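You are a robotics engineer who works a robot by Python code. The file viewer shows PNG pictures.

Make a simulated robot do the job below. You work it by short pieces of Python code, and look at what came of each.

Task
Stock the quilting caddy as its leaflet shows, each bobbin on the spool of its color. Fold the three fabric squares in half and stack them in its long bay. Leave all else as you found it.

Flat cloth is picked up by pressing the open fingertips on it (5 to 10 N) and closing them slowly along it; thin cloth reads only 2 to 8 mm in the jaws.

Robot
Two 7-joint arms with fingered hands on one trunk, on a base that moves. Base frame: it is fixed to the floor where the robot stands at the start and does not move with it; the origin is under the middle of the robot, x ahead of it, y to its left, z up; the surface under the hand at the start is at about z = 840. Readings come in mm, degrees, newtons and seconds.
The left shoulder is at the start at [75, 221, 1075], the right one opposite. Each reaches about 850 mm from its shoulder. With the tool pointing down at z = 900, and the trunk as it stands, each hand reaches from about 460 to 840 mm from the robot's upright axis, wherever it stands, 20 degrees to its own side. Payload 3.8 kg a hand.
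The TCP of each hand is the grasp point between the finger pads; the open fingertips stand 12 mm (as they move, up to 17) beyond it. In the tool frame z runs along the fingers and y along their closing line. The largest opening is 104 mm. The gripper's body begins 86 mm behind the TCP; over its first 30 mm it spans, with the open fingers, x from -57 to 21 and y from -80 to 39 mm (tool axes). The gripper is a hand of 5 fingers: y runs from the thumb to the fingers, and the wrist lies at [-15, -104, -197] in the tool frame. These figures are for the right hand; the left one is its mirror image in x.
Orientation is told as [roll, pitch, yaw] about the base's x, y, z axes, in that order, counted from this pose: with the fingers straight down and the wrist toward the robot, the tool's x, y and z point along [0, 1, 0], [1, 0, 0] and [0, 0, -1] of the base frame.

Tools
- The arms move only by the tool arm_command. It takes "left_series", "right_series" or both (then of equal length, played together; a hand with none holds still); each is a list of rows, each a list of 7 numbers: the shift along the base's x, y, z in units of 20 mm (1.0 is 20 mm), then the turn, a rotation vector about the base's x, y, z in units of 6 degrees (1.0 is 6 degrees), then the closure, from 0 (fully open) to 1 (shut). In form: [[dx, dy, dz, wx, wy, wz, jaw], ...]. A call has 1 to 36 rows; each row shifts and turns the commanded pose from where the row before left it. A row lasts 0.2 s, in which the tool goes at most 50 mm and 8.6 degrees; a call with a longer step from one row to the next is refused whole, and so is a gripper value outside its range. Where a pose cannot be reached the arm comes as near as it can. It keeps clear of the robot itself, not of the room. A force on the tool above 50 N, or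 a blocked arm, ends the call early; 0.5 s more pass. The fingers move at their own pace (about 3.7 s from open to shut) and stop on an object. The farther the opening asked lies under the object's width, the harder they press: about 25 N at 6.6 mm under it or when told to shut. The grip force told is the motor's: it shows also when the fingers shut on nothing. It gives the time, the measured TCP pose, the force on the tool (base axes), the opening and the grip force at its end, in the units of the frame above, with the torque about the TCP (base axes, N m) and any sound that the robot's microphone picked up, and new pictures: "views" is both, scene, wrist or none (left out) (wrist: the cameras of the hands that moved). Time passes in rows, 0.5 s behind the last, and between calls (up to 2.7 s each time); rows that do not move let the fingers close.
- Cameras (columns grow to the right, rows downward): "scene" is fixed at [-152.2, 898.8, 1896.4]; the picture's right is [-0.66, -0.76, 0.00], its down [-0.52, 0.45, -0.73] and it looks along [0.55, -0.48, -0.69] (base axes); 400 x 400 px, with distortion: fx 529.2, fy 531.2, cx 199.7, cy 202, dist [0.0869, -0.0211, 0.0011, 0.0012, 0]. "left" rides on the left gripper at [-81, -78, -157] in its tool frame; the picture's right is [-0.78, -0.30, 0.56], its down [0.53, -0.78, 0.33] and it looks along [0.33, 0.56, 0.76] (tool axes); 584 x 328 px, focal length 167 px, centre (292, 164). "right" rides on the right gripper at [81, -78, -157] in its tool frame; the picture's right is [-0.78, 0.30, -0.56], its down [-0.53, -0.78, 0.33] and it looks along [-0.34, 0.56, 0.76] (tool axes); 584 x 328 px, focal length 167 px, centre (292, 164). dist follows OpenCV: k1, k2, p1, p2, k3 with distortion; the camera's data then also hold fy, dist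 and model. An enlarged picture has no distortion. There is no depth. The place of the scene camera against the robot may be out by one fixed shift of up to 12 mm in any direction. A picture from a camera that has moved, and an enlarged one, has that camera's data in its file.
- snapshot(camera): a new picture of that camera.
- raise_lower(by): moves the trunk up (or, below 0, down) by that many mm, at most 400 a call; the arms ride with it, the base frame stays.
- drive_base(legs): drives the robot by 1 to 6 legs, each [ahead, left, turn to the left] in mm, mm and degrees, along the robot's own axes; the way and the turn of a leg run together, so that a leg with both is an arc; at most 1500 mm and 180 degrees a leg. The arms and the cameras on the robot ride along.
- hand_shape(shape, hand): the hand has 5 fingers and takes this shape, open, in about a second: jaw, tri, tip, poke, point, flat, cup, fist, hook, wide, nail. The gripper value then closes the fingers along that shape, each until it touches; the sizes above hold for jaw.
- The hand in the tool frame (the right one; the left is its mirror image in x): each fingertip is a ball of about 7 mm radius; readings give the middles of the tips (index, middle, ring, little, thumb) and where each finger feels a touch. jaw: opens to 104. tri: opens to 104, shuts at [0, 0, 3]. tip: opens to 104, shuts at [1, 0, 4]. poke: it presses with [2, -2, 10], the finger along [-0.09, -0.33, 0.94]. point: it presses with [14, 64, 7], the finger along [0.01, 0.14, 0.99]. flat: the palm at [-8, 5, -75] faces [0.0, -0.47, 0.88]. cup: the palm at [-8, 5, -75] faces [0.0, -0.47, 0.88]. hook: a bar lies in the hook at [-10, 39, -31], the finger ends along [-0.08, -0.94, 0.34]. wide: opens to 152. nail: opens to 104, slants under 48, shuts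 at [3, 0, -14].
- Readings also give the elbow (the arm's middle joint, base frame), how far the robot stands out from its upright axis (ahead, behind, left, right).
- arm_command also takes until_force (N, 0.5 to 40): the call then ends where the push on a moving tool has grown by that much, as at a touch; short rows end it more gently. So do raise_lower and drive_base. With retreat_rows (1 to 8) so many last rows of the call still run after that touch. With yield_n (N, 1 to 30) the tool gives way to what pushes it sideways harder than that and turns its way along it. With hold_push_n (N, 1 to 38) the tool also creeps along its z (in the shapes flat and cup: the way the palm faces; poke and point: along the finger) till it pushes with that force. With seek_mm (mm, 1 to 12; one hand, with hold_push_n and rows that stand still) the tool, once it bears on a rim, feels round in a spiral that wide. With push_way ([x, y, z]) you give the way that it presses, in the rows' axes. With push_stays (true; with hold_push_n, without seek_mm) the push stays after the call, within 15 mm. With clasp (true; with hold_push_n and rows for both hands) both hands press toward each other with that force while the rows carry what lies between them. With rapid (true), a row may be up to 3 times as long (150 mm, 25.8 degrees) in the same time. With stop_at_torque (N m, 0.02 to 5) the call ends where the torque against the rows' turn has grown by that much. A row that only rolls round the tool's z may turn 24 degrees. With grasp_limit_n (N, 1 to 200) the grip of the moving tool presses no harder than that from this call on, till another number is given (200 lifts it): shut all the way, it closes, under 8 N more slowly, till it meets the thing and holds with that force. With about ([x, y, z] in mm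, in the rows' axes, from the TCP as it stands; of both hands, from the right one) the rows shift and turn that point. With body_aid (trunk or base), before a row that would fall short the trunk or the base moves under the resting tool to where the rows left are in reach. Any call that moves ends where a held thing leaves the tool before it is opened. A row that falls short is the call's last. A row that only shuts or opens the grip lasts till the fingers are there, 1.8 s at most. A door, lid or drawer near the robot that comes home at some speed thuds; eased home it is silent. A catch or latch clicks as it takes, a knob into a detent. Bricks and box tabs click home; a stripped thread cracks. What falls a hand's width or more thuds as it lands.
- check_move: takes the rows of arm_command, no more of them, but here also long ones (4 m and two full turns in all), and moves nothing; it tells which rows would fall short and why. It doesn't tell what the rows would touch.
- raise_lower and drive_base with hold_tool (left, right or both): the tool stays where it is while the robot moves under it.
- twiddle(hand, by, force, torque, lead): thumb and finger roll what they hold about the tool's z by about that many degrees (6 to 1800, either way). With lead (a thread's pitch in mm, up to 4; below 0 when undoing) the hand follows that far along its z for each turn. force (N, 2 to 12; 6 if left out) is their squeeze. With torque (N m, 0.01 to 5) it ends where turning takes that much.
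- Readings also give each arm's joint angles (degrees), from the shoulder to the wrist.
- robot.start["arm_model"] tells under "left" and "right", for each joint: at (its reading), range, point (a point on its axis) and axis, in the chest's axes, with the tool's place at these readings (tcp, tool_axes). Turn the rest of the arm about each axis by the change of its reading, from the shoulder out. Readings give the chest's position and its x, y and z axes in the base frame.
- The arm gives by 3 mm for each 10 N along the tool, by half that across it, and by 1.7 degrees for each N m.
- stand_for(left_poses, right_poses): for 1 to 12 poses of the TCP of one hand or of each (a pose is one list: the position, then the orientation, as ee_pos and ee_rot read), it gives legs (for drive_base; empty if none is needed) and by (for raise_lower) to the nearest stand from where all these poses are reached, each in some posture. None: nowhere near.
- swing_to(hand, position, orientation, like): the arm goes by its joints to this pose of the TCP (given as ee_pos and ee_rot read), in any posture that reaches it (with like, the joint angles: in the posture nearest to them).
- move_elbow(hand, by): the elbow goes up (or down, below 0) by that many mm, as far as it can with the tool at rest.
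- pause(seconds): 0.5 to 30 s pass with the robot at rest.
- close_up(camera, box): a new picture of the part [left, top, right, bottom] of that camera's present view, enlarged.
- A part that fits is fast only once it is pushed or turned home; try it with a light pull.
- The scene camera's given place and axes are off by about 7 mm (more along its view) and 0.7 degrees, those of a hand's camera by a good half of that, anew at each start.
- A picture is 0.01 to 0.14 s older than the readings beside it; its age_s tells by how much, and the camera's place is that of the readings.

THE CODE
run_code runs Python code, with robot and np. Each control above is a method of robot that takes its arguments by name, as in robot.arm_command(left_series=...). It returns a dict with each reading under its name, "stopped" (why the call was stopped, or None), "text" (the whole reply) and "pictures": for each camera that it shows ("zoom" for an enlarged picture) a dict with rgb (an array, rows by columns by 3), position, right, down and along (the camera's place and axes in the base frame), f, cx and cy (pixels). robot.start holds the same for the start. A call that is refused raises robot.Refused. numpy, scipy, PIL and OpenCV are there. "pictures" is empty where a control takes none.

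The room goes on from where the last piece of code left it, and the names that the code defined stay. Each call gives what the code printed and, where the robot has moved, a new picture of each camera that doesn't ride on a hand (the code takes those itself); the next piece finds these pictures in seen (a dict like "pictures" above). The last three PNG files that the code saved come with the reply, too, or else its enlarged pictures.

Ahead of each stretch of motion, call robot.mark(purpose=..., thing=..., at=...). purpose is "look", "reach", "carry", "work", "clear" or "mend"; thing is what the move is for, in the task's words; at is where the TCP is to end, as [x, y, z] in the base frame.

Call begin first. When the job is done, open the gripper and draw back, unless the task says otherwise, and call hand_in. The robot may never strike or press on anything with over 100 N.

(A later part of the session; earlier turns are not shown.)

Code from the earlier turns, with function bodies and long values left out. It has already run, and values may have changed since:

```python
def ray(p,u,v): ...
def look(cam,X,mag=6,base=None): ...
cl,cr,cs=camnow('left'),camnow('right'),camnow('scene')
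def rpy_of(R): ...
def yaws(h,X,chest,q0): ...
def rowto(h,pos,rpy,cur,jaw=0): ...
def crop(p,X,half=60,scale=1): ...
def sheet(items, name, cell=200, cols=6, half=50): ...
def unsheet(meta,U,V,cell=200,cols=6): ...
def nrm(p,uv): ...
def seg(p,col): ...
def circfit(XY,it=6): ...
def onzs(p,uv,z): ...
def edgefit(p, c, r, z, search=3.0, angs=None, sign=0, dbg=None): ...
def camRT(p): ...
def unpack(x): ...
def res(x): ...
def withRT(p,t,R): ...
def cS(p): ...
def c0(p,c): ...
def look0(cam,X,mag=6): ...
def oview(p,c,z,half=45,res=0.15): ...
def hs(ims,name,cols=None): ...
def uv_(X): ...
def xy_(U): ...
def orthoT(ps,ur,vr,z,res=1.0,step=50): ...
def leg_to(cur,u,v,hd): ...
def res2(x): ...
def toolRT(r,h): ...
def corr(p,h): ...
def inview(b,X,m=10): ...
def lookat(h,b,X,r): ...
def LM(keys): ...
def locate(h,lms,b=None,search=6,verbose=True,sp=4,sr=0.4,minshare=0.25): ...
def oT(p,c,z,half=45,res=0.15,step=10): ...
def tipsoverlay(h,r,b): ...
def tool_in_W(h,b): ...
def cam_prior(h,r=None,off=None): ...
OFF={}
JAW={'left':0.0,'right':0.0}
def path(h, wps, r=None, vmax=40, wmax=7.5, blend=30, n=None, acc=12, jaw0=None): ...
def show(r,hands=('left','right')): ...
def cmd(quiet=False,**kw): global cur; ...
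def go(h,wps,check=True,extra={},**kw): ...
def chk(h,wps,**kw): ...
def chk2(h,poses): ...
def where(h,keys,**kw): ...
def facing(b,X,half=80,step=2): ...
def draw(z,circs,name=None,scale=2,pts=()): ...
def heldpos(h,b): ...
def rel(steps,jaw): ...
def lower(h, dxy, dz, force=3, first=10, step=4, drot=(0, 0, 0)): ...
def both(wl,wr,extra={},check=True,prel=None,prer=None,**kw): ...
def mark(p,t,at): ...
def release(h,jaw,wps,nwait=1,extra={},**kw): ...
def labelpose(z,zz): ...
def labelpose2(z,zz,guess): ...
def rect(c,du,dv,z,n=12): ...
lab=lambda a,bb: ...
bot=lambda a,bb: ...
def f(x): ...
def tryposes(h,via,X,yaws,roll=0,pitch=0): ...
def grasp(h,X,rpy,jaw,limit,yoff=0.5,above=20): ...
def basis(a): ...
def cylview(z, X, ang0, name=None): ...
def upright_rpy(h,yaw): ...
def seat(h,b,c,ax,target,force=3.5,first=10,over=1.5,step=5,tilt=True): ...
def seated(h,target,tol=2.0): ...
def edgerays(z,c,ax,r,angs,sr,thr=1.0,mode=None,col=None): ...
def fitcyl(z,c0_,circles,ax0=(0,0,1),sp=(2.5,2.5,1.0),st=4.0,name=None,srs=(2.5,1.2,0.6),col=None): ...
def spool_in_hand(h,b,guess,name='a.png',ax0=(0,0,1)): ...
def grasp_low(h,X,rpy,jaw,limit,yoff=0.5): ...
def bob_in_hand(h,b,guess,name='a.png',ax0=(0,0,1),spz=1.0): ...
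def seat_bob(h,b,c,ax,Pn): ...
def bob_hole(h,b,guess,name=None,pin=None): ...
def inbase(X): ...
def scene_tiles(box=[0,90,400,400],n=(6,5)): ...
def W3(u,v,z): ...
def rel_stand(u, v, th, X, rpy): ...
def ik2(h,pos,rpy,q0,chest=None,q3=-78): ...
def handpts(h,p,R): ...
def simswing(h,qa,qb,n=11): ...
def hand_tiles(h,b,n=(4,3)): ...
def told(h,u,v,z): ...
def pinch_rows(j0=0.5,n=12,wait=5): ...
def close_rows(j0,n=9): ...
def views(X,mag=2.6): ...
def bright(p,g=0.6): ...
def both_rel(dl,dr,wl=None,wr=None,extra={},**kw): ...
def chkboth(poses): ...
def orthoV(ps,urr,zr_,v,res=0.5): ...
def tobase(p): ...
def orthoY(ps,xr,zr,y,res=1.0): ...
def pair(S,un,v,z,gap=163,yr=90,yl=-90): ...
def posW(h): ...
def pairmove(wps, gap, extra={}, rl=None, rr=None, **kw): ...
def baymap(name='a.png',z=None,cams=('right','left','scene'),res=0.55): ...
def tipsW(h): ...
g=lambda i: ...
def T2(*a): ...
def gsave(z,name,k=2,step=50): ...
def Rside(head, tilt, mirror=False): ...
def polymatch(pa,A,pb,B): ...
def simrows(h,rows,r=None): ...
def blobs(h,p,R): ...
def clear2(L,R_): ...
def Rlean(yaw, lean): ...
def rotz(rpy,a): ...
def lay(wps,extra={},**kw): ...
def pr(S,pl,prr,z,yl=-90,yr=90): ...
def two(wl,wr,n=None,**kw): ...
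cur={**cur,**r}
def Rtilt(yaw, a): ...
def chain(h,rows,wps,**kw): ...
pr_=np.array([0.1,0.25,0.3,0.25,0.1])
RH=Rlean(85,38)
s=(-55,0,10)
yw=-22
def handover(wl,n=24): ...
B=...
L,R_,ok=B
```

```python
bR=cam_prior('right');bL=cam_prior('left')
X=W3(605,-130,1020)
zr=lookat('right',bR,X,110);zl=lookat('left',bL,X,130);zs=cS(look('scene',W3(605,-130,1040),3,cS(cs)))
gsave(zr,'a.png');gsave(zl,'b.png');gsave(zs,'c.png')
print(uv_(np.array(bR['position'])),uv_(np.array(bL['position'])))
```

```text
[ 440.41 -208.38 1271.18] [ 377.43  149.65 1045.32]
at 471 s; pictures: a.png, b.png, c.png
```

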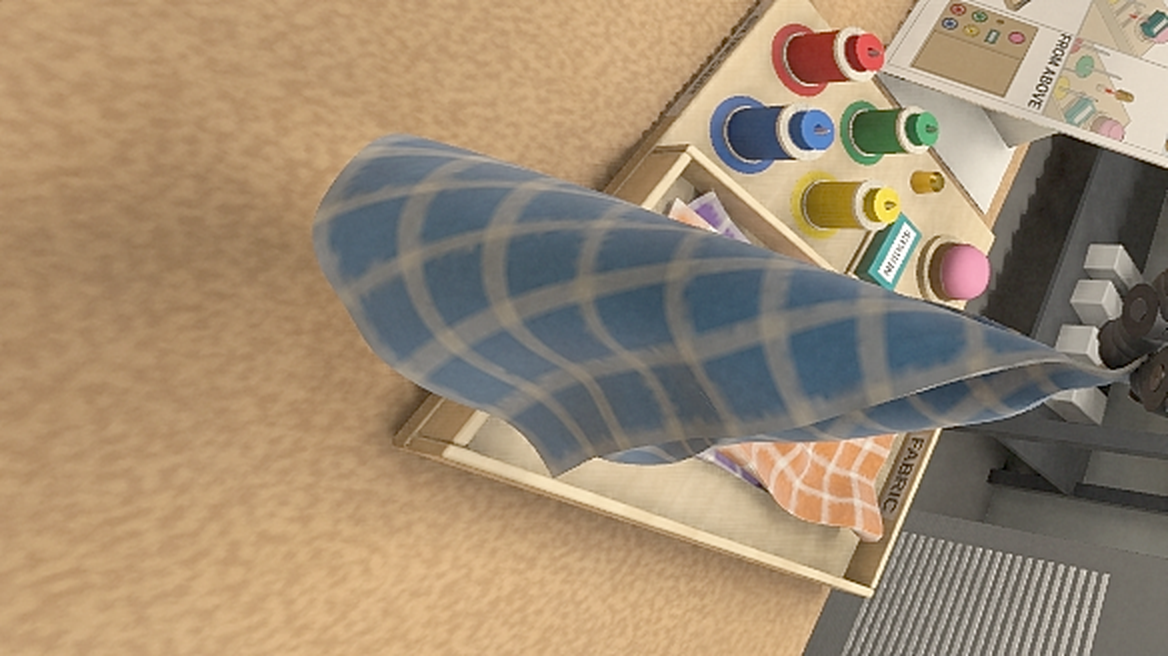

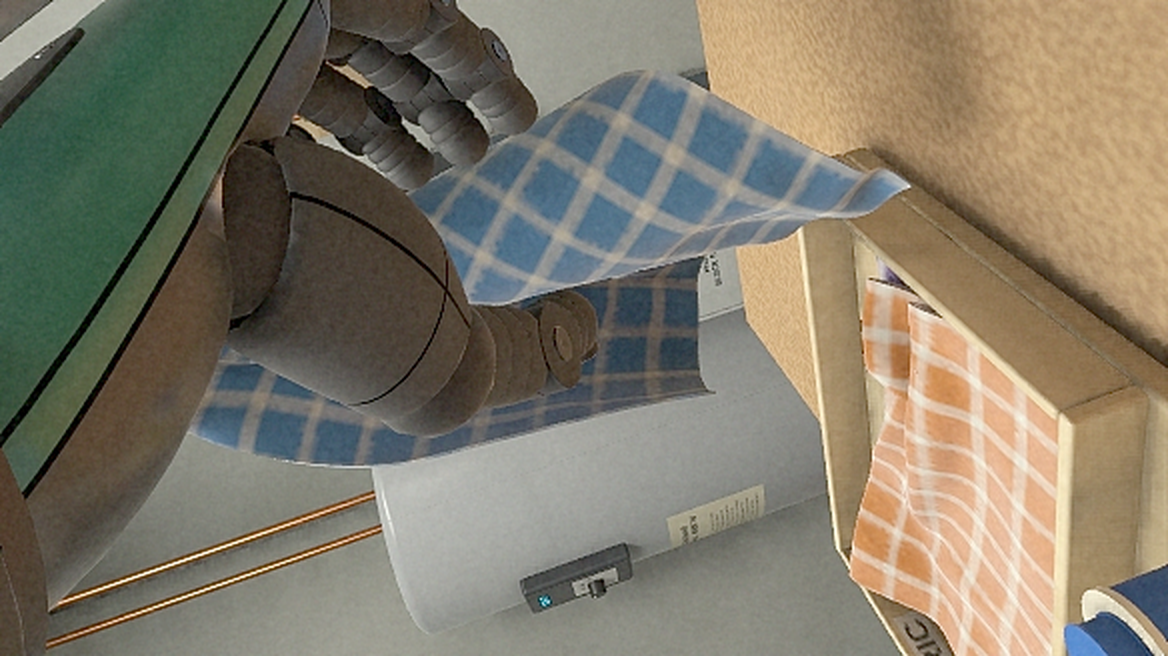

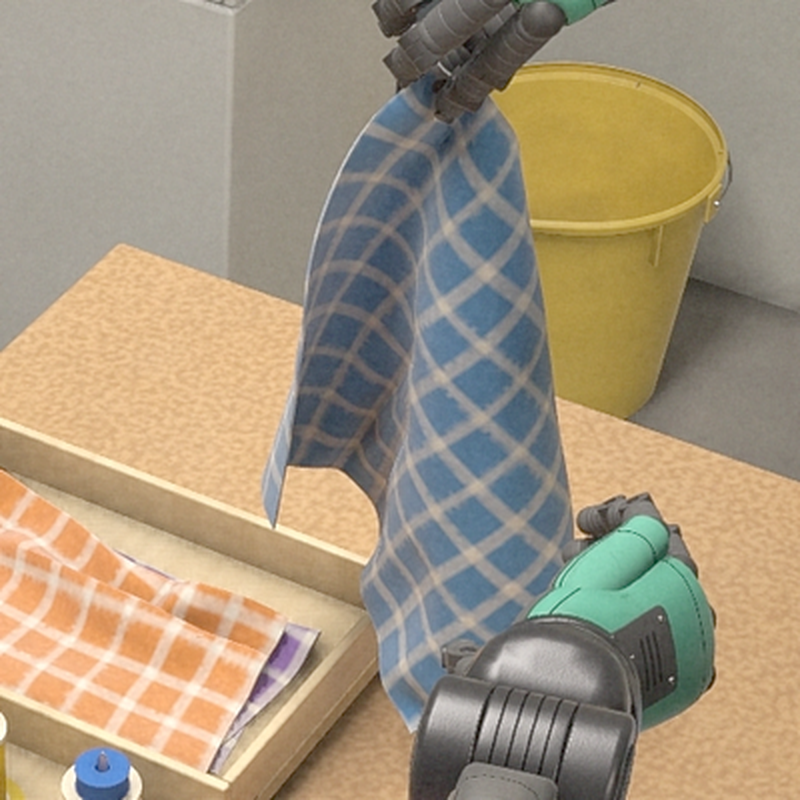

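```python
pr0=toolRT(cur,'right')[0]+OFF['right']
for px in((555,477),(600,457),(720,443),(520,425),(390,370),(315,240)):
    o,d=ray(zr,px[0]/2,px[1]/2);print(px,[(uv_(o+d*t).round().tolist(),round(np.linalg.norm(o+d*t-pr0))) for t in(280,310,340)])
print('lobe');T2((zr,315,240),(zl,640,70));print('D3');T2((zl,715,393),(zs,273,527));print('low');T2((zl,912,187),(zs,410,733))
for ln,yw in((68,-35),(68,-50),(75,-30)):
    RH3=rotz(Rlean(88,ln),yw)
    R_=path('right',[(told('right',622,-135,1228),RH3,1.0)],vmax=14,acc=3,wmax=5);L=rel([(0,0,0)]*len(R_),0.6)
    print(ln,yw,len(R_),clear2(L,R_)[-1],robot.check_move(right_series=R_)['text'][:200].split('\n')[0])
```

```text
(555, 477) [([584.0, -196.0, 1031.0], 182), ([600.0, -195.0, 1006.0], 205), ([615.0, -193.0, 980.0], 230)]
(600, 457) [([590.0, -187.0, 1035.0], 175), ([606.0, -185.0, 1010.0], 198), ([622.0, -183.0, 985.0], 223)]
(720, 443) [([611.0, -173.0, 1052.0], 154), ([630.0, -169.0, 1029.0], 178), ([648.0, -165.0, 1005.0], 203)]
(520, 425) [([571.0, -186.0, 1024.0], 187), ([585.0, -184.0, 998.0], 210), ([599.0, -181.0, 972.0], 235)]
(390, 370) [([542.0, -184.0, 1011.0], 206), ([553.0, -181.0, 984.0], 229), ([564.0, -179.0, 956.0], 253)]
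(315, 240) [([513.0, -162.0, 1005.0], 219), ([521.0, -157.0, 976.0], 242), ([528.0, -152.0, 948.0], 266)]
lobe
[ 523.47 -155.29  960.93] ([1.392543036876374, 1.3925430368763656],)
D3
[650.8  -98.94 969.76] ([0.7123098653484499, 0.7123098653485851],)
low
[574.08 -94.47 880.13] ([2.11461125510068, 2.114611255100529],)
68 -35 14 (91, 264) every row is in reach
68 -50 16 (66, 264) every row is in reach
75 -30 14 (90, 264) every row is in reach
at 475 s; pictures: scene
```

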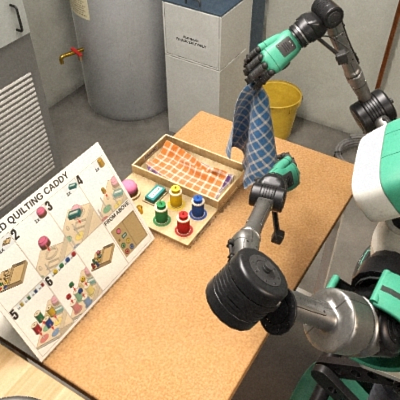

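```python
RH3=rotz(Rlean(88,76),-40)
mark('mend','blue fabric square',W3(622,-135,1228))
r=go('right',[(told('right',622,-135,1228),RH3,1.0)],vmax=14,acc=3,wmax=5)
print(cur['right_fingertips'])
```

```text
t 478.5 stopped None {}
  right [636.3, 40.6, 1229.4] [-76.2, -1.6, 65.8] F [0.0, 0.0, -0.2] open 0.0 grip 17.9 elbow [430.1, -241.1, 1088.1] q [99.1, 48.2, -45.4, 123.3, 35.6, -91.1, -26.2]
  * right joints allow a turn about the tool's z of: [100.0, -190.0]
[[12.1, 1.0, 4.9], [-10.5, 3.4, 4.3], [-26.7, 0.0, -0.1], [-43.5, 0.7, -12.0], [0.5, -1.9, 2.2]]
at 479 s; pictures: scene
```

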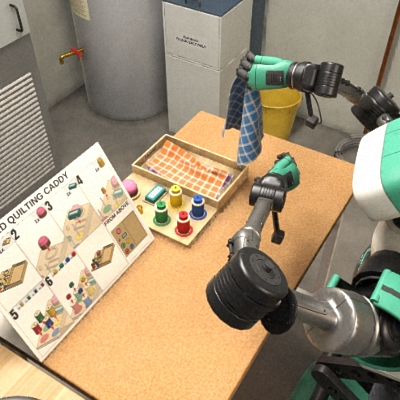

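```python
bR=cam_prior('right');bL=cam_prior('left')
X=W3(620,-140,1040)
zr=lookat('right',bR,X,120);zl=lookat('left',bL,X,130);zs=cS(look('scene',W3(620,-140,1060),3,cS(cs)))
gsave(zr,'a.png');gsave(zl,'b.png');gsave(zs,'c.png')
print(uv_(np.array(bR['position'])),uv_(np.array(bL['position'])))
```

```text
[ 440.73  -85.   1186.72] [ 377.47  149.43 1045.52]
at 482 s; pictures: a.png, b.png, c.png
```

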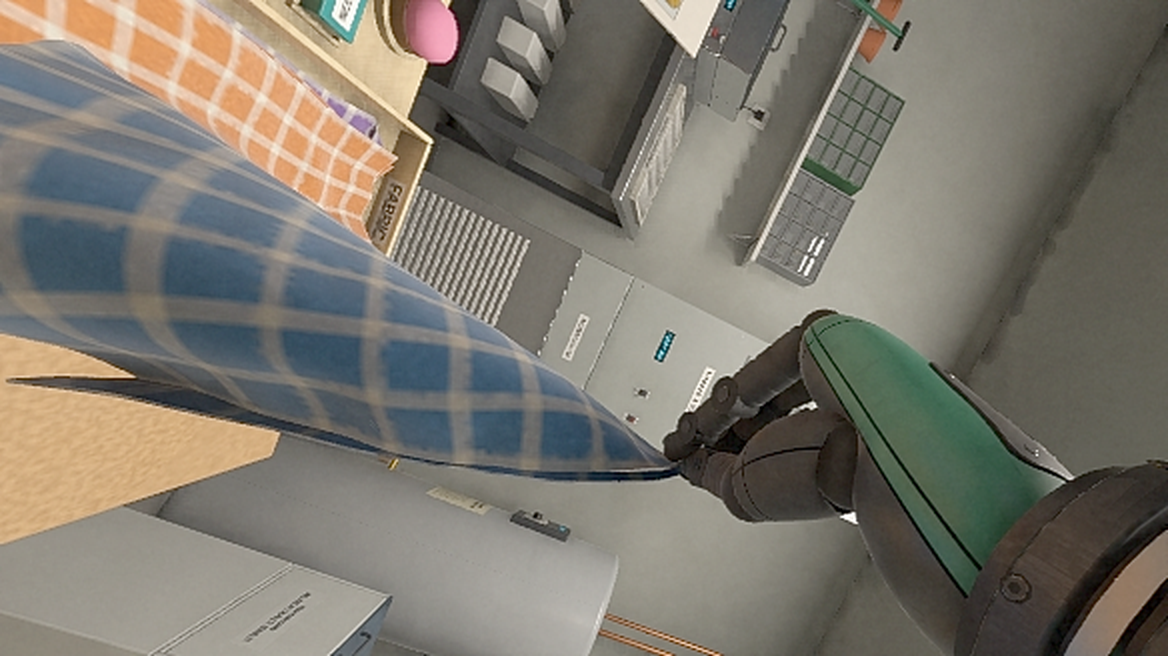

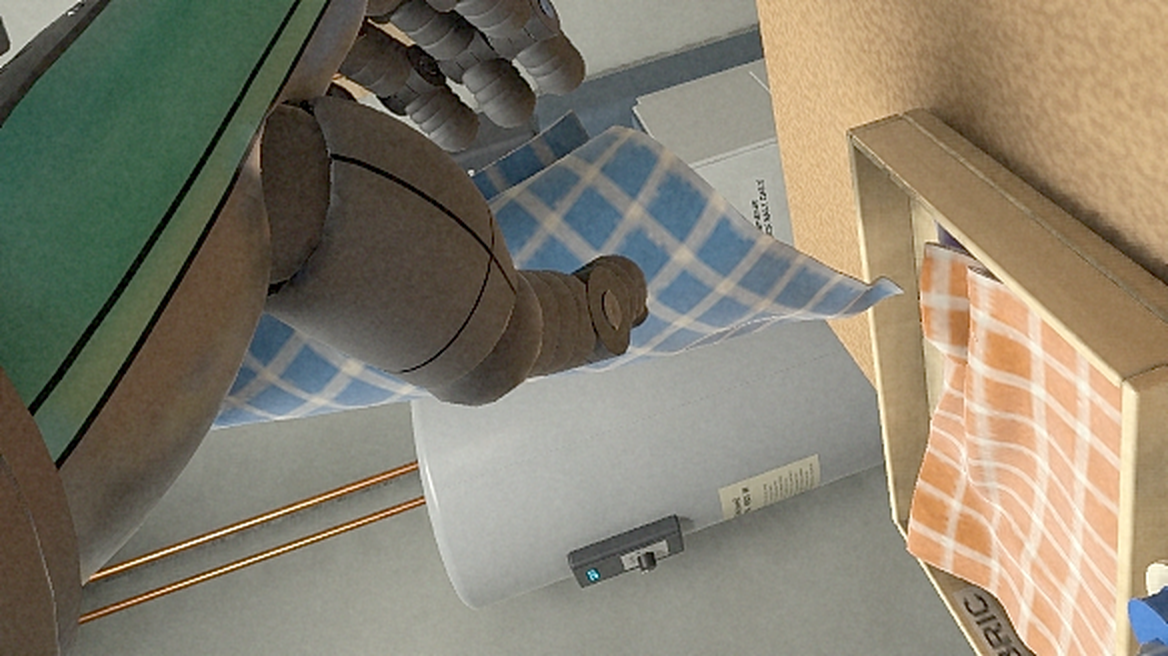

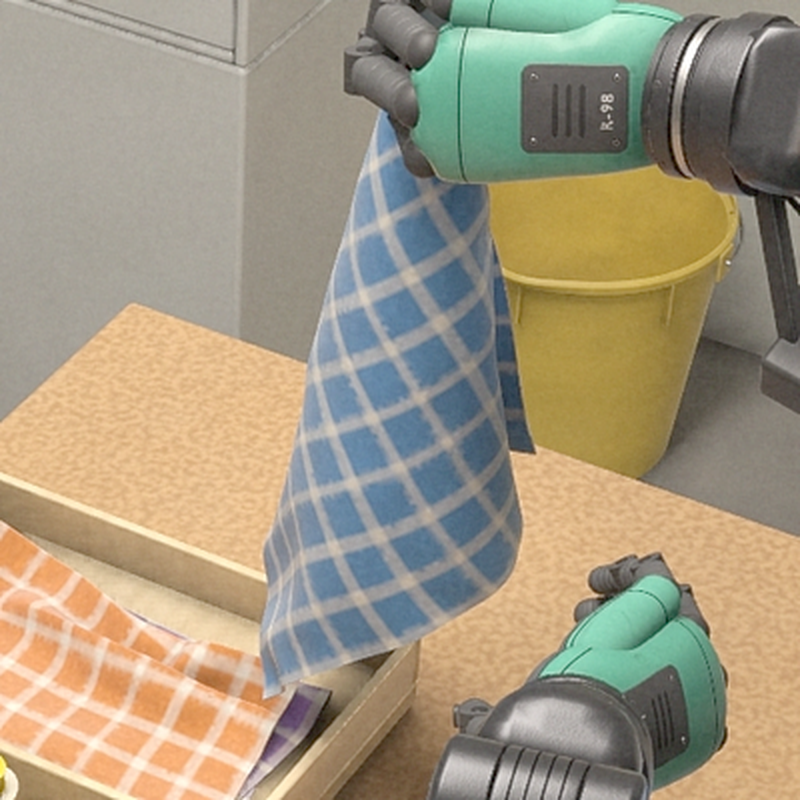

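```python
T2((zr,8,381),(zl,573,110),(zs,535,453));print('lobe');T2((zl,620,127),(zs,520,555));print('low');T2((zl,903,292),(zs,265,697))
zr=lookat('right',bR,W3(590,-165,1000),75);gsave(zr,'a.png');gsave(bR,'b.png')
zl=lookat('left',bL,W3(590,-175,1020),60);gsave(zl,'c.png')
```

```text
[ 571.29 -189.73 1016.64] ([6.40009208397135, 9.151123961249363, 2.904170588506082],)
lobe
[ 552.33 -140.95 1000.98] ([3.0996443384139694, 3.0996443384138077],)
low
[ 659.45 -110.32  896.19] ([7.393293653968517, 7.393293653968449],)
at 485 s; pictures: a.png, b.png, c.png
```

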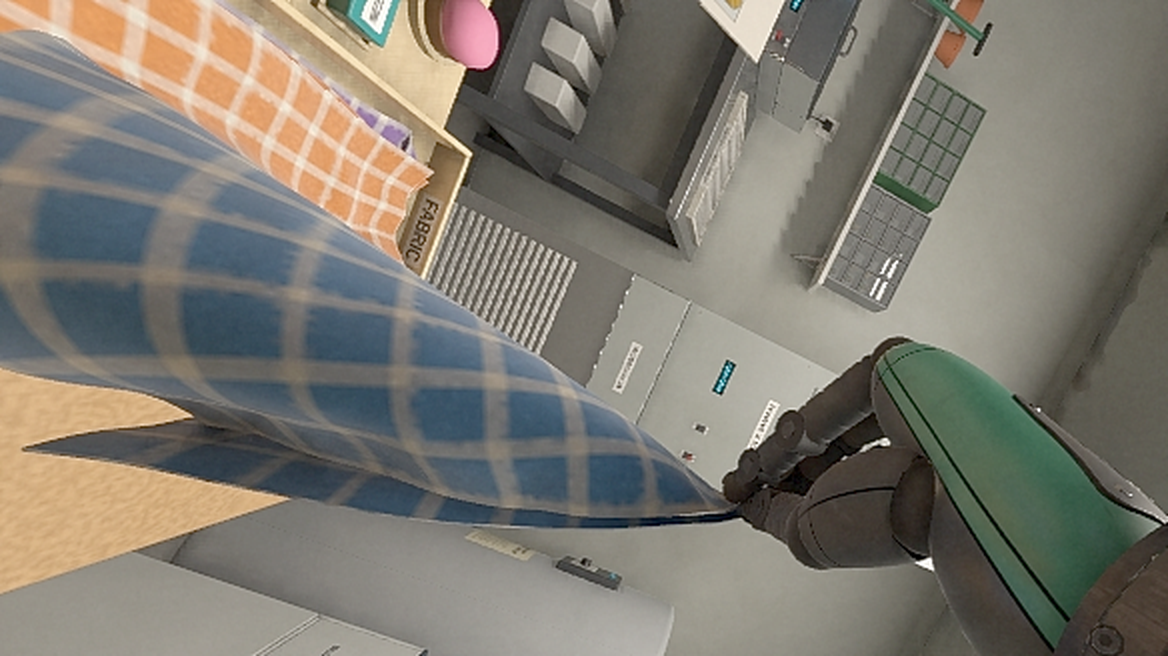

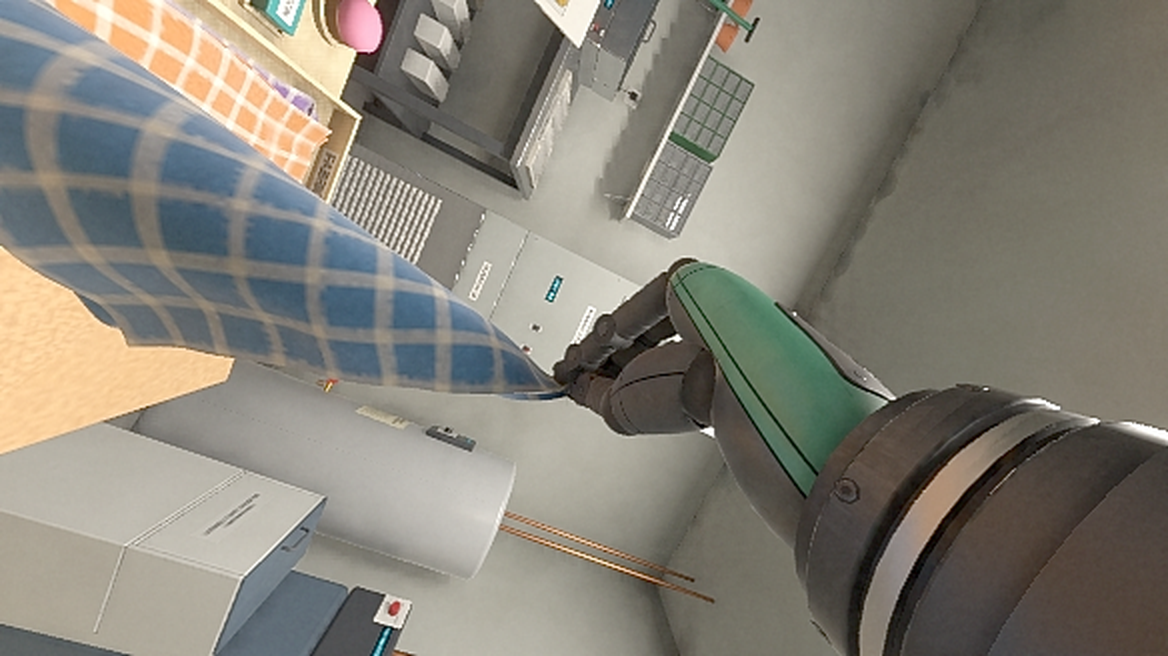

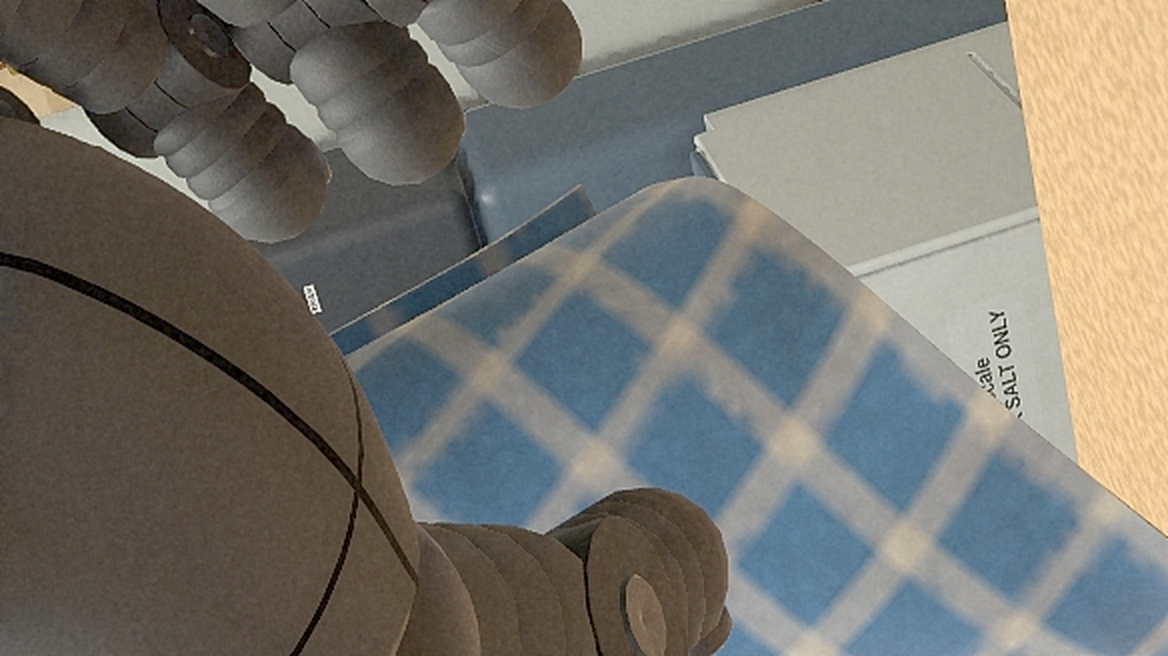

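```python
r=robot.pause(seconds=3);cur={**cur,**r}
bR=cam_prior('right');bL=cam_prior('left')
X=W3(595,-185,1040)
zr=lookat('right',bR,X,60);zl=lookat('left',bL,X,60);zs=cS(look('scene',X,6,cS(cs)))
gsave(zr,'a.png');gsave(zl,'b.png');gsave(zs,'c.png')
```

```text
at 489 s; pictures: scene, a.png, b.png, c.png
```

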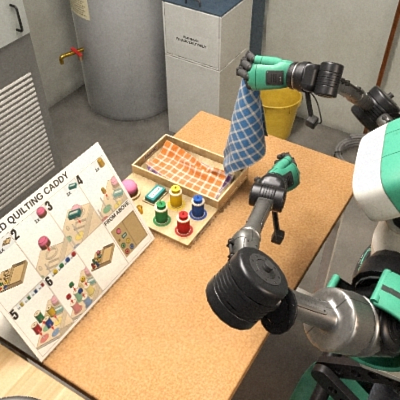

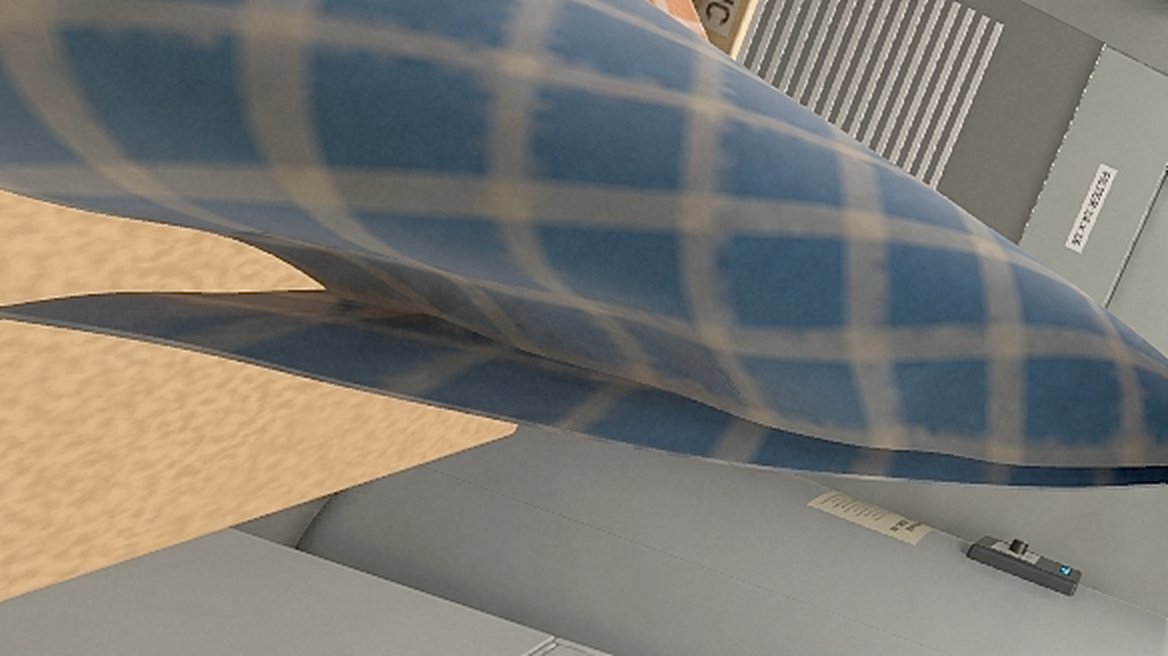

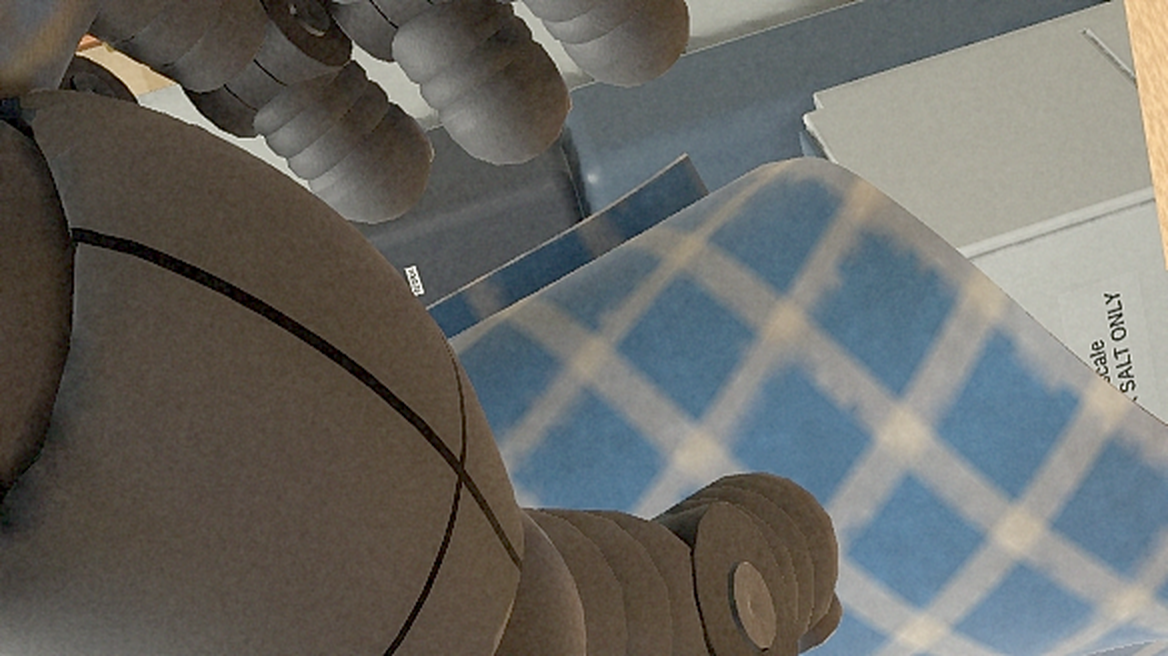

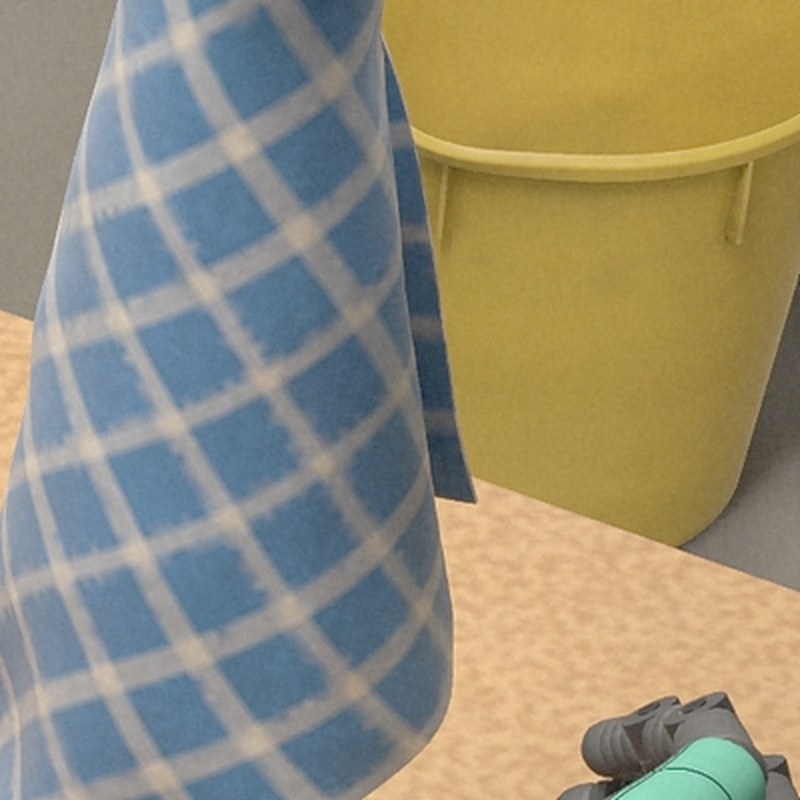

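```python
print(cur['time_s'],posW('left'),posW('right'),JAW)
print('D3');T2((zl,685,153),(zs,476,502))
polymatch(zs,[(466,450),(456,400),(443,322),(429,228),(411,125)],zr,[(-40,312),(0,320),(220,355),(400,398),(560,430),(720,460),(870,478),(1000,485)])
print('bottom edge');polymatch(zs,[(455,499),(437,496)],zr,[(-40,312),(0,305),(100,293),(220,291),(325,290)])
print('lobe');T2((zl,800,157),(zs,450,705))
for px in((100,293),(220,291),(325,290),(240,235)):
    o,d=ray(zr,px[0]/2,px[1]/2);print(px,[uv_(o+d*(z-o[2])/d[2]).round() for z in(1020,1005,990)])
```

```text
488.5 [ 484.88  -18.97 1034.91] [ 622.52 -135.22 1227.99] {'left': 0.5999999999999999, 'right': 1.0}
D3
[ 575.91 -197.78 1009.52] ([1.6306114408064423, 1.6306114408063528],)
(466, 450) [101. 336.] [ 578.3 -190.3 1028. ] 0.1
(456, 400) [222. 355.] [ 580.9 -187.9 1042.2] 0.1
(443, 322) [382. 394.] [ 585.9 -187.5 1061.9] 0.1
(429, 228) [558. 430.] [ 590.2 -184.7 1087.3] 0.0
(411, 125) [731. 461.] [ 595.2 -180.9 1114.8] 0.1
bottom edge
(455, 499) [  4. 305.] [ 580.9 -193.  1011.2] 0.0
(437, 496) [ 38. 300.] [ 585.8 -193.8 1009.6] 0.0
lobe
[ 553.8  -144.48  995.71] ([2.219719273383101, 2.2197192733828373],)
(100, 293) [array([ 584., -187., 1020.]), array([ 597., -196., 1005.]), array([ 609., -205.,  990.])]
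(220, 291) [array([ 599., -189., 1020.]), array([ 613., -198., 1005.]), array([ 628., -208.,  990.])]
(325, 290) [array([ 616., -191., 1020.]), array([ 632., -201., 1005.]), array([ 647., -210.,  990.])]
(240, 235) [array([ 599., -177., 1020.]), array([ 614., -186., 1005.]), array([ 628., -194.,  990.])]
at 489 s; pictures: none, as the robot has not moved
```

```python
print(posW('left'),posW('right'))
```

```text
[ 484.88  -18.97 1034.91] [ 622.52 -135.22 1227.99]
at 489 s; pictures: none, as the robot has not moved
```

```python
print(OFF,JAW)
show(cur)
z=cS(look('scene',W3(580,-130,1040),2.0,cS(cs)));gsave(z,'a.png')
bR=cam_prior('right');bL=cam_prior('left')
gsave(bL,'b.png');gsave(bR,'c.png')
```

```text
{'right': array([-1.02,  3.89, -0.91]), 'left': array([ 3.5 , -1.05, -2.69])} {'left': 0.5999999999999999, 'right': 1.0}
t 488.5 stopped None {}
  left [467.3, 118.6, 1037.6] [59.5, -0.2, -108.4] F [-0.5, 1.7, 0.7] open 41.7 grip 0.0 elbow [167.0, 525.0, 1255.9] q [152.4, 38.4, -123.3, 131.6, -60.8, 2.3, 111.1]
  right [636.5, 40.6, 1228.9] [-76.1, -1.5, 65.8] F [0.0, -0.2, -0.3] open 0.0 grip 18.3 elbow [430.1, -241.1, 1088.1] q [99.1, 48.2, -45.5, 123.3, 35.7, -91.1, -26.2]
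  * left_mean force: [-0.56, 1.73, 0.74]
  * right_mean force: [0.0, -0.28, -0.28]
at 489 s; pictures: a.png, b.png, c.png
```

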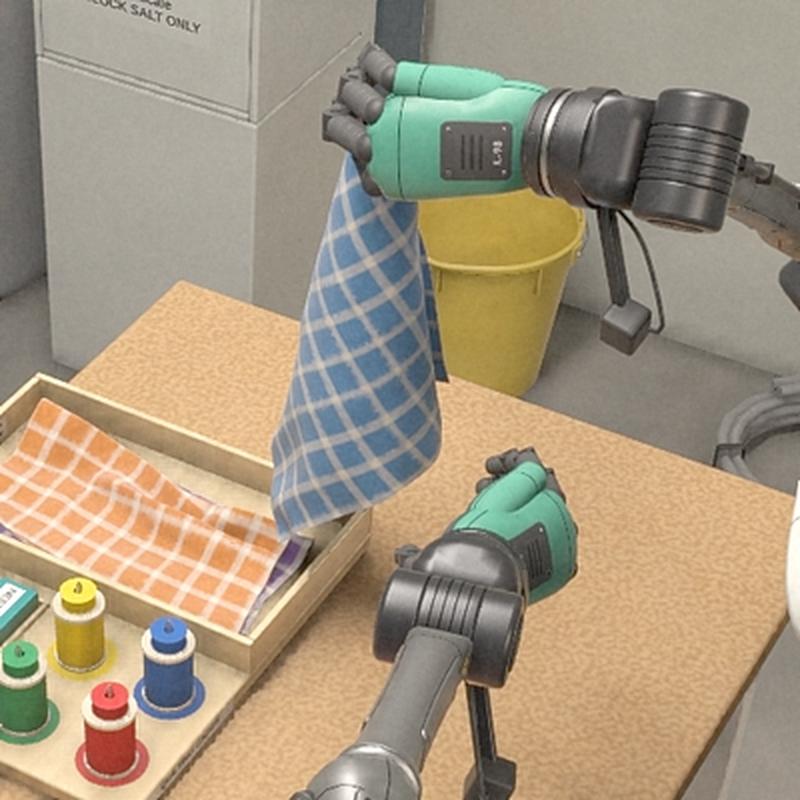

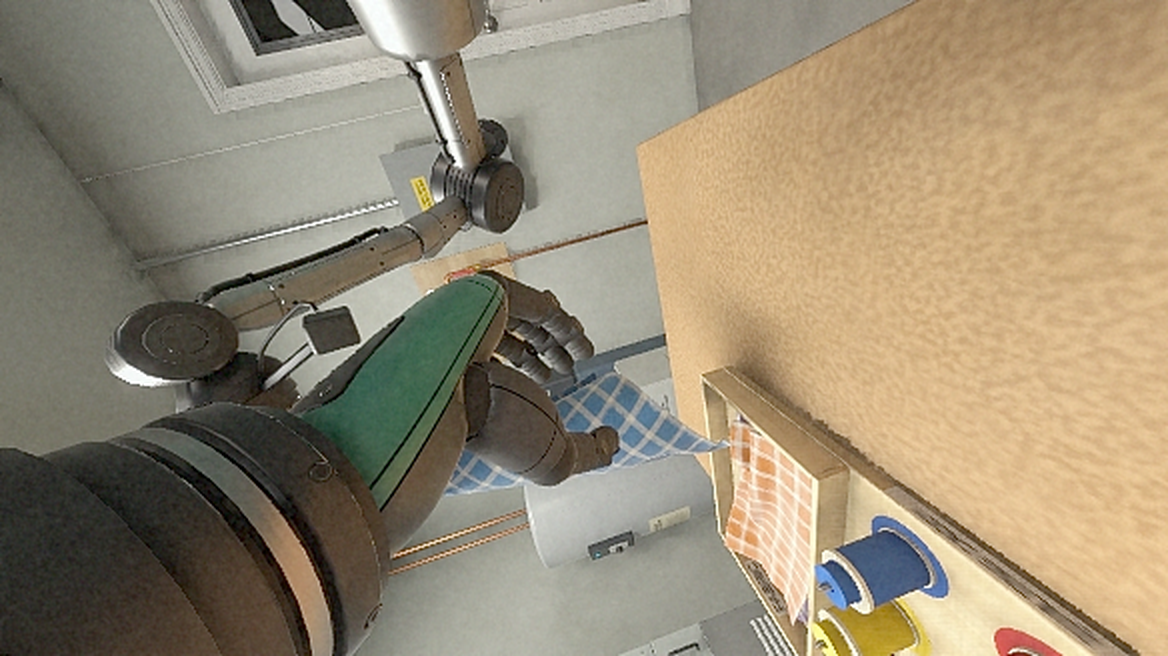

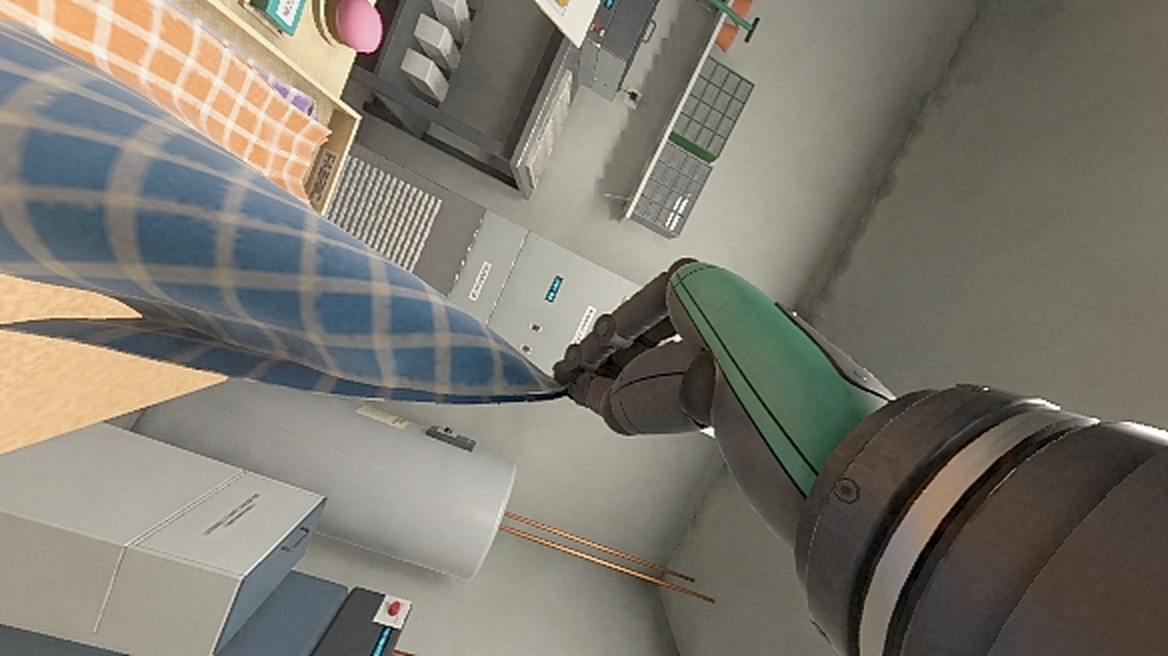

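```python
import linecache
ks=[k for k in linecache.cache.keys() if not k.startswith('/usr') and 'site-packages' not in k]
for h in('left','right'): print(h,[j['range'] for j in robot.start['arm_model'][h]['joints']] if 'joints' in robot.start['arm_model'][h] else robot.start['arm_model'][h])
def r2(a,v):
    a=np.radians(a);return np.array([np.cos(a)*v[0]-np.sin(a)*v[1],np.sin(a)*v[0]+np.cos(a)*v[1]])
def plan1(dy,P,dh=0,tilt=65,lean=76,pr=True):
    RR=rotz(Rlean(88,lean),-40+dy)
    D3=np.r_[np.array(P[:2])+r2(dy,(-46.5,-62)),P[2]-218];hd=-2+dy+dh
    G=D3+np.r_[r2(-2+dy,(14,0)),12];RL=Rside(hd,tilt);A=G-45*uv_(RL[:,2])
    wl=[(told('left',*A),list(rpy_of(RL)),0.72),(told('left',*G),list(rpy_of(RL)),0.72)]
    wr=[(told('right',*P),RR,1.0)]
    print(dy,P,dh,G.round(),end=' ')
    return two(wl,wr,vmax=14,acc=4,wmax=5)
for dy,P in((-20,(622,-135,1235)),(-30,(622,-135,1235)),(-40,(622,-135,1235)),(-20,(610,-80,1245)),(-30,(610,-80,1245)),(-30,(620,-170,1235)),(-10,(600,-40,1260)),(0,(590,0,1265))):
    plan1(dy,P)
```

```text
left {'at': [8.93, 64.78, 40.65, 122.91, 72.35, -97.01, 15.28], 'range': [[-66.0, 170.0], [-23.0, 147.0], [-147.0, 147.0], [2.0, 144.0], [-164.0, 164.0], [-115.0, 115.0], [-172.0, 172.0]], 'point': [[39.7, 152.0, 0.2], [39.7, 221.0, 0.2], [45.5, 300.3, -36.7], [78.5, 493.4, -102.0], [144.9, 493.2, -15.5], [260.0, 435.5, 166.6], [302.4, 435.5, 131.6]], 'axis': [[0.0, -1.0, -0.0001], [0.9878, 0.0, 0.1555], [-0.0663, -0.9047, 0.4209], [0.7502, -0.3233, -0.5768], [-0.5163, 0.2586, -0.8165], [-0.1661, -0.9655, -0.2007], [-0.7709, 0.0002, 0.637]], 'slides': [False, False, False, False, False, False, False], 'tcp': [407.4, 420.4, -0.9], 'tool_axes': [[-0.0018, 1.0, -0.0025], [0.9726, 0.0024, 0.2323], [0.2323, -0.002, -0.9726]]}
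right {'at': [116.72, 45.28, -74.58, 118.47, -105.36, 96.69, -109.58], 'range': [[-66.0, 170.0], [-23.0, 147.0], [-147.0, 147.0], [2.0, 144.0], [-164.0, 164.0], [-115.0, 115.0], [-172.0, 172.0]], 'point': [[39.7, -152.2, 0.2], [39.7, -221.2, 0.2], [94.7, -283.4, 27.9], [237.7, -408.6, 108.8], [275.0, -319.4, 159.2], [304.6, -110.9, 232.5], [346.9, -111.4, 197.4]], 'axis': [[0.0, -1.0, -0.0001], [0.4499, 0.0001, -0.8931], [0.6284, -0.7106, 0.3165], [-0.6025, -0.1872, 0.7759], [0.1329, 0.935, 0.3288], [-0.5993, 0.3401, -0.7247], [0.7685, -0.0088, -0.6398]], 'slides': [False, False, False, False, False, False, False], 'tcp': [451.6, -97.6, 64.4], 'tool_axes': [[0.0101, 0.9999, -0.0016], [0.9734, -0.0095, 0.2288], [0.2288, -0.0039, -0.9735]]}
-20 (622, -135, 1235) 0 [ 570. -183. 1029.] 18 clear -5 gap 210 264 every row is in reach
-30 (622, -135, 1235) 0 [ 563. -173. 1029.] 17 clear -6 gap 211 264 every row is in reach
-40 (622, -135, 1235) 0 [ 557. -162. 1029.] 16 clear -6 gap 211 264 every row is in reach
-20 (610, -80, 1245) 0 [ 558. -128. 1039.] 15 clear -5 gap 208 264 every row is in reach
-30 (610, -80, 1245) 0 [ 551. -118. 1039.] 13 clear -5 gap 209 264 every row is in reach
-30 (620, -170, 1235) 0 [ 561. -208. 1029.] 20 clear -6 gap 211 264 every row is in reach
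-10 (600, -40, 1260) 0 [ 557.  -96. 1054.] 13 clear -6 gap 203 264 every row is in reach
0 (590, 0, 1265) 0 [ 557.  -62. 1059.] 14 clear -6 gap 199 264 every row is in reach
at 489 s; pictures: scene
```

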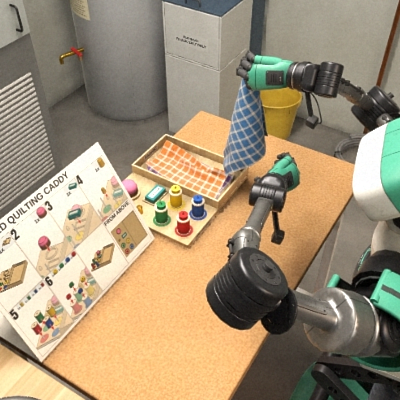

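```python
for dy,P,dh,tl,ln in((-25,(622,-120,1235),0,80,76),(-30,(622,-120,1235),0,80,76),(-30,(622,-120,1235),8,80,76),(-30,(622,-120,1235),8,80,66),(-20,(622,-120,1235),0,80,76),(-20,(622,-120,1235),8,80,76),(-30,(610,-80,1245),10,82,76),(-35,(610,-100,1245),10,82,76)):
    L,R_,ok=plan1(dy,P,dh,tl,ln)
    print('   ',robot.check_move(left_series=L,right_series=R_)['text'].replace('\n',' | ')[:420])
```

```text
-25 (622, -120, 1235) 0 [ 566. -163. 1029.] 17 clear 38 gap 216 264 every row is in reach
    every row is in reach | left fingertips at the last pose, as now bent (base frame): [[583.0, -25.0, 1025.0], [585.0, -26.0, 1042.0], [584.0, -26.0, 1060.0], [575.0, -27.0, 1076.0], [594.0, 31.0, 1032.0]] | right fingertips at the last pose, as now bent (base frame): [[633.0, 56.0, 1223.0], [638.0, 53.0, 1245.0], [634.0, 50.0, 1262.0], [630.0, 56.0, 1281.0], [631.0, 53.0, 1235.0]]
-30 (622, -120, 1235) 0 [ 563. -158. 1029.] 16 clear 38 gap 216 264 every row is in reach
    every row is in reach | left fingertips at the last pose, as now bent (base frame): [[576.0, -21.0, 1025.0], [579.0, -22.0, 1042.0], [577.0, -22.0, 1059.0], [568.0, -22.0, 1076.0], [592.0, 34.0, 1031.0]] | right fingertips at the last pose, as now bent (base frame): [[633.0, 56.0, 1224.0], [638.0, 53.0, 1245.0], [634.0, 50.0, 1262.0], [630.0, 56.0, 1281.0], [631.0, 53.0, 1236.0]]
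-30 (622, -120, 1235) 8 [ 563. -158. 1029.] 16 clear 38 gap 216 264 every row is in reach
    every row is in reach | left fingertips at the last pose, as now bent (base frame): [[579.0, -21.0, 1025.0], [582.0, -22.0, 1042.0], [581.0, -23.0, 1060.0], [571.0, -23.0, 1076.0], [587.0, 35.0, 1032.0]] | right fingertips at the last pose, as now bent (base frame): [[633.0, 56.0, 1224.0], [638.0, 53.0, 1245.0], [634.0, 50.0, 1262.0], [630.0, 56.0, 1281.0], [631.0, 53.0, 1236.0]]
-30 (622, -120, 1235) 8 [ 563. -158. 1029.] 16 clear 46 gap 216 264 every row is in reach
    every row is in reach | left fingertips at the last pose, as now bent (base frame): [[579.0, -21.0, 1025.0], [582.0, -22.0, 1042.0], [581.0, -23.0, 1060.0], [571.0, -23.0, 1076.0], [587.0, 35.0, 1032.0]] | right fingertips at the last pose, as now bent (base frame): [[632.0, 57.0, 1224.0], [639.0, 51.0, 1244.0], [637.0, 46.0, 1261.0], [634.0, 50.0, 1280.0], [631.0, 53.0, 1235.0]]
-20 (622, -120, 1235) 0 [ 570. -168. 1029.] 17 clear 37 gap 216 264 every row is in reach
    every row is in reach | left fingertips at the last pose, as now bent (base frame): [[590.0, -29.0, 1026.0], [593.0, -29.0, 1042.0], [592.0, -30.0, 1060.0], [583.0, -31.0, 1077.0], [596.0, 28.0, 1032.0]] | right fingertips at the last pose, as now bent (base frame): [[633.0, 56.0, 1223.0], [638.0, 54.0, 1245.0], [635.0, 50.0, 1262.0], [630.0, 56.0, 1281.0], [631.0, 53.0, 1235.0]]
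-20 (622, -120, 1235) 8 [ 570. -168. 1029.] 18 clear 36 gap 216 264 every row is in reach
    every row is in reach | left fingertips at the last pose, as now bent (base frame): [[595.0, -28.0, 1026.0], [597.0, -28.0, 1042.0], [596.0, -29.0, 1060.0], [587.0, -32.0, 1077.0], [593.0, 29.0, 1032.0]] | right fingertips at the last pose, as now bent (base frame): [[634.0, 55.0, 1224.0], [639.0, 53.0, 1245.0], [636.0, 50.0, 1262.0], [631.0, 56.0, 1281.0], [632.0, 52.0, 1236.0]]
-30 (610, -80, 1245) 10 [ 551. -118. 1039.] 13 clear 42 gap 215 264 every row is in reach
    every row is in reach | left fingertips at the last pose, as now bent (base frame): [[558.0, 14.0, 1035.0], [560.0, 14.0, 1052.0], [558.0, 13.0, 1070.0], [548.0, 12.0, 1086.0], [564.0, 70.0, 1042.0]] | right fingertips at the last pose, as now bent (base frame): [[611.0, 90.0, 1234.0], [615.0, 87.0, 1255.0], [612.0, 84.0, 1272.0], [608.0, 91.0, 1291.0], [608.0, 87.0, 1246.0]]
-35 (610, -100, 1245) 10 [ 548. -133. 1039.] 14 clear 42 gap 216 264 every row is in reach
    every row is in reach | left fingertips at the last pose, as now bent (base frame): [[557.0, -1.0, 1035.0], [559.0, -2.0, 1052.0], [557.0, -2.0, 1070.0], [547.0, -3.0, 1086.0], [567.0, 55.0, 1042.0]] | right fingertips at the last pose, as now bent (base frame): [[616.0, 71.0, 1233.0], [621.0, 68.0, 1255.0], [617.0, 65.0, 1272.0], [613.0, 72.0, 1291.0], [614.0, 68.0, 1245.0]]
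at 489 s; pictures: scene
```

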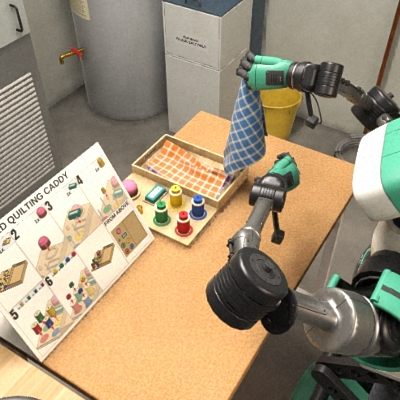

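```python
dy=-30;P=(615,-95,1240)
RR=rotz(Rlean(88,74),-40+dy)
D3=np.r_[np.array(P[:2])+r2(dy,(-46.5,-62)),P[2]-218]
G=D3+np.r_[r2(-2+dy,(14,0)),12];RL=Rside(-25,80);A=G-48*uv_(RL[:,2]);print(D3,G,A)
L,R_,ok=two([(told('left',*A),list(rpy_of(RL)),0.72)],[(told('right',*P),RR,1.0)],n=14,vmax=14,acc=3,wmax=5)
if ok:
    mark('reach','blue fabric square',W3(*A))
    r=cmd(left_series=L+rel([(0,0,0)]*6,0.72),right_series=R_+rel([(0,0,0)]*6,1.0))
    print(tipsW('left'))
```

```text
[ 543.73 -125.44 1022.  ] [ 555.6  -132.86 1034.  ] [ 512.76 -112.88 1042.34]
14 clear 40 gap 221 264 every row is in reach
t 492.9 stopped None {}
  left [520.5, 35.7, 1045.2] [80.2, 0.1, -99.1] F [-1.1, 1.2, 1.0] open 29.7 grip 0.0 elbow [216.0, 375.0, 1315.1] q [159.6, 5.5, -129.1, 126.1, -18.4, -40.5, 78.9]
  right [617.9, 76.8, 1240.9] [-73.9, -2.1, 35.5] F [0.0, -0.2, -0.2] open 0.0 grip 18.1 elbow [436.0, -145.3, 1198.9] q [127.6, 28.5, -78.1, 103.2, 32.8, -115.4, -1.7]
  * left_mean force: [-1.06, 1.3, 0.87]
  * right_mean force: [0.04, -0.18, -0.2]
  * left joints allow a turn about the tool's z of: [30.0, -170.0]
  * right joints allow a turn about the tool's z of: [90.0, -110.0]
[[ 505.89 -134.31 1036.01]
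 [ 508.47 -136.12 1052.83]
 [ 507.52 -135.26 1070.39]
 [ 497.8  -133.35 1087.07]
 [ 525.78  -93.29 1042.01]]
at 493 s; pictures: scene
```

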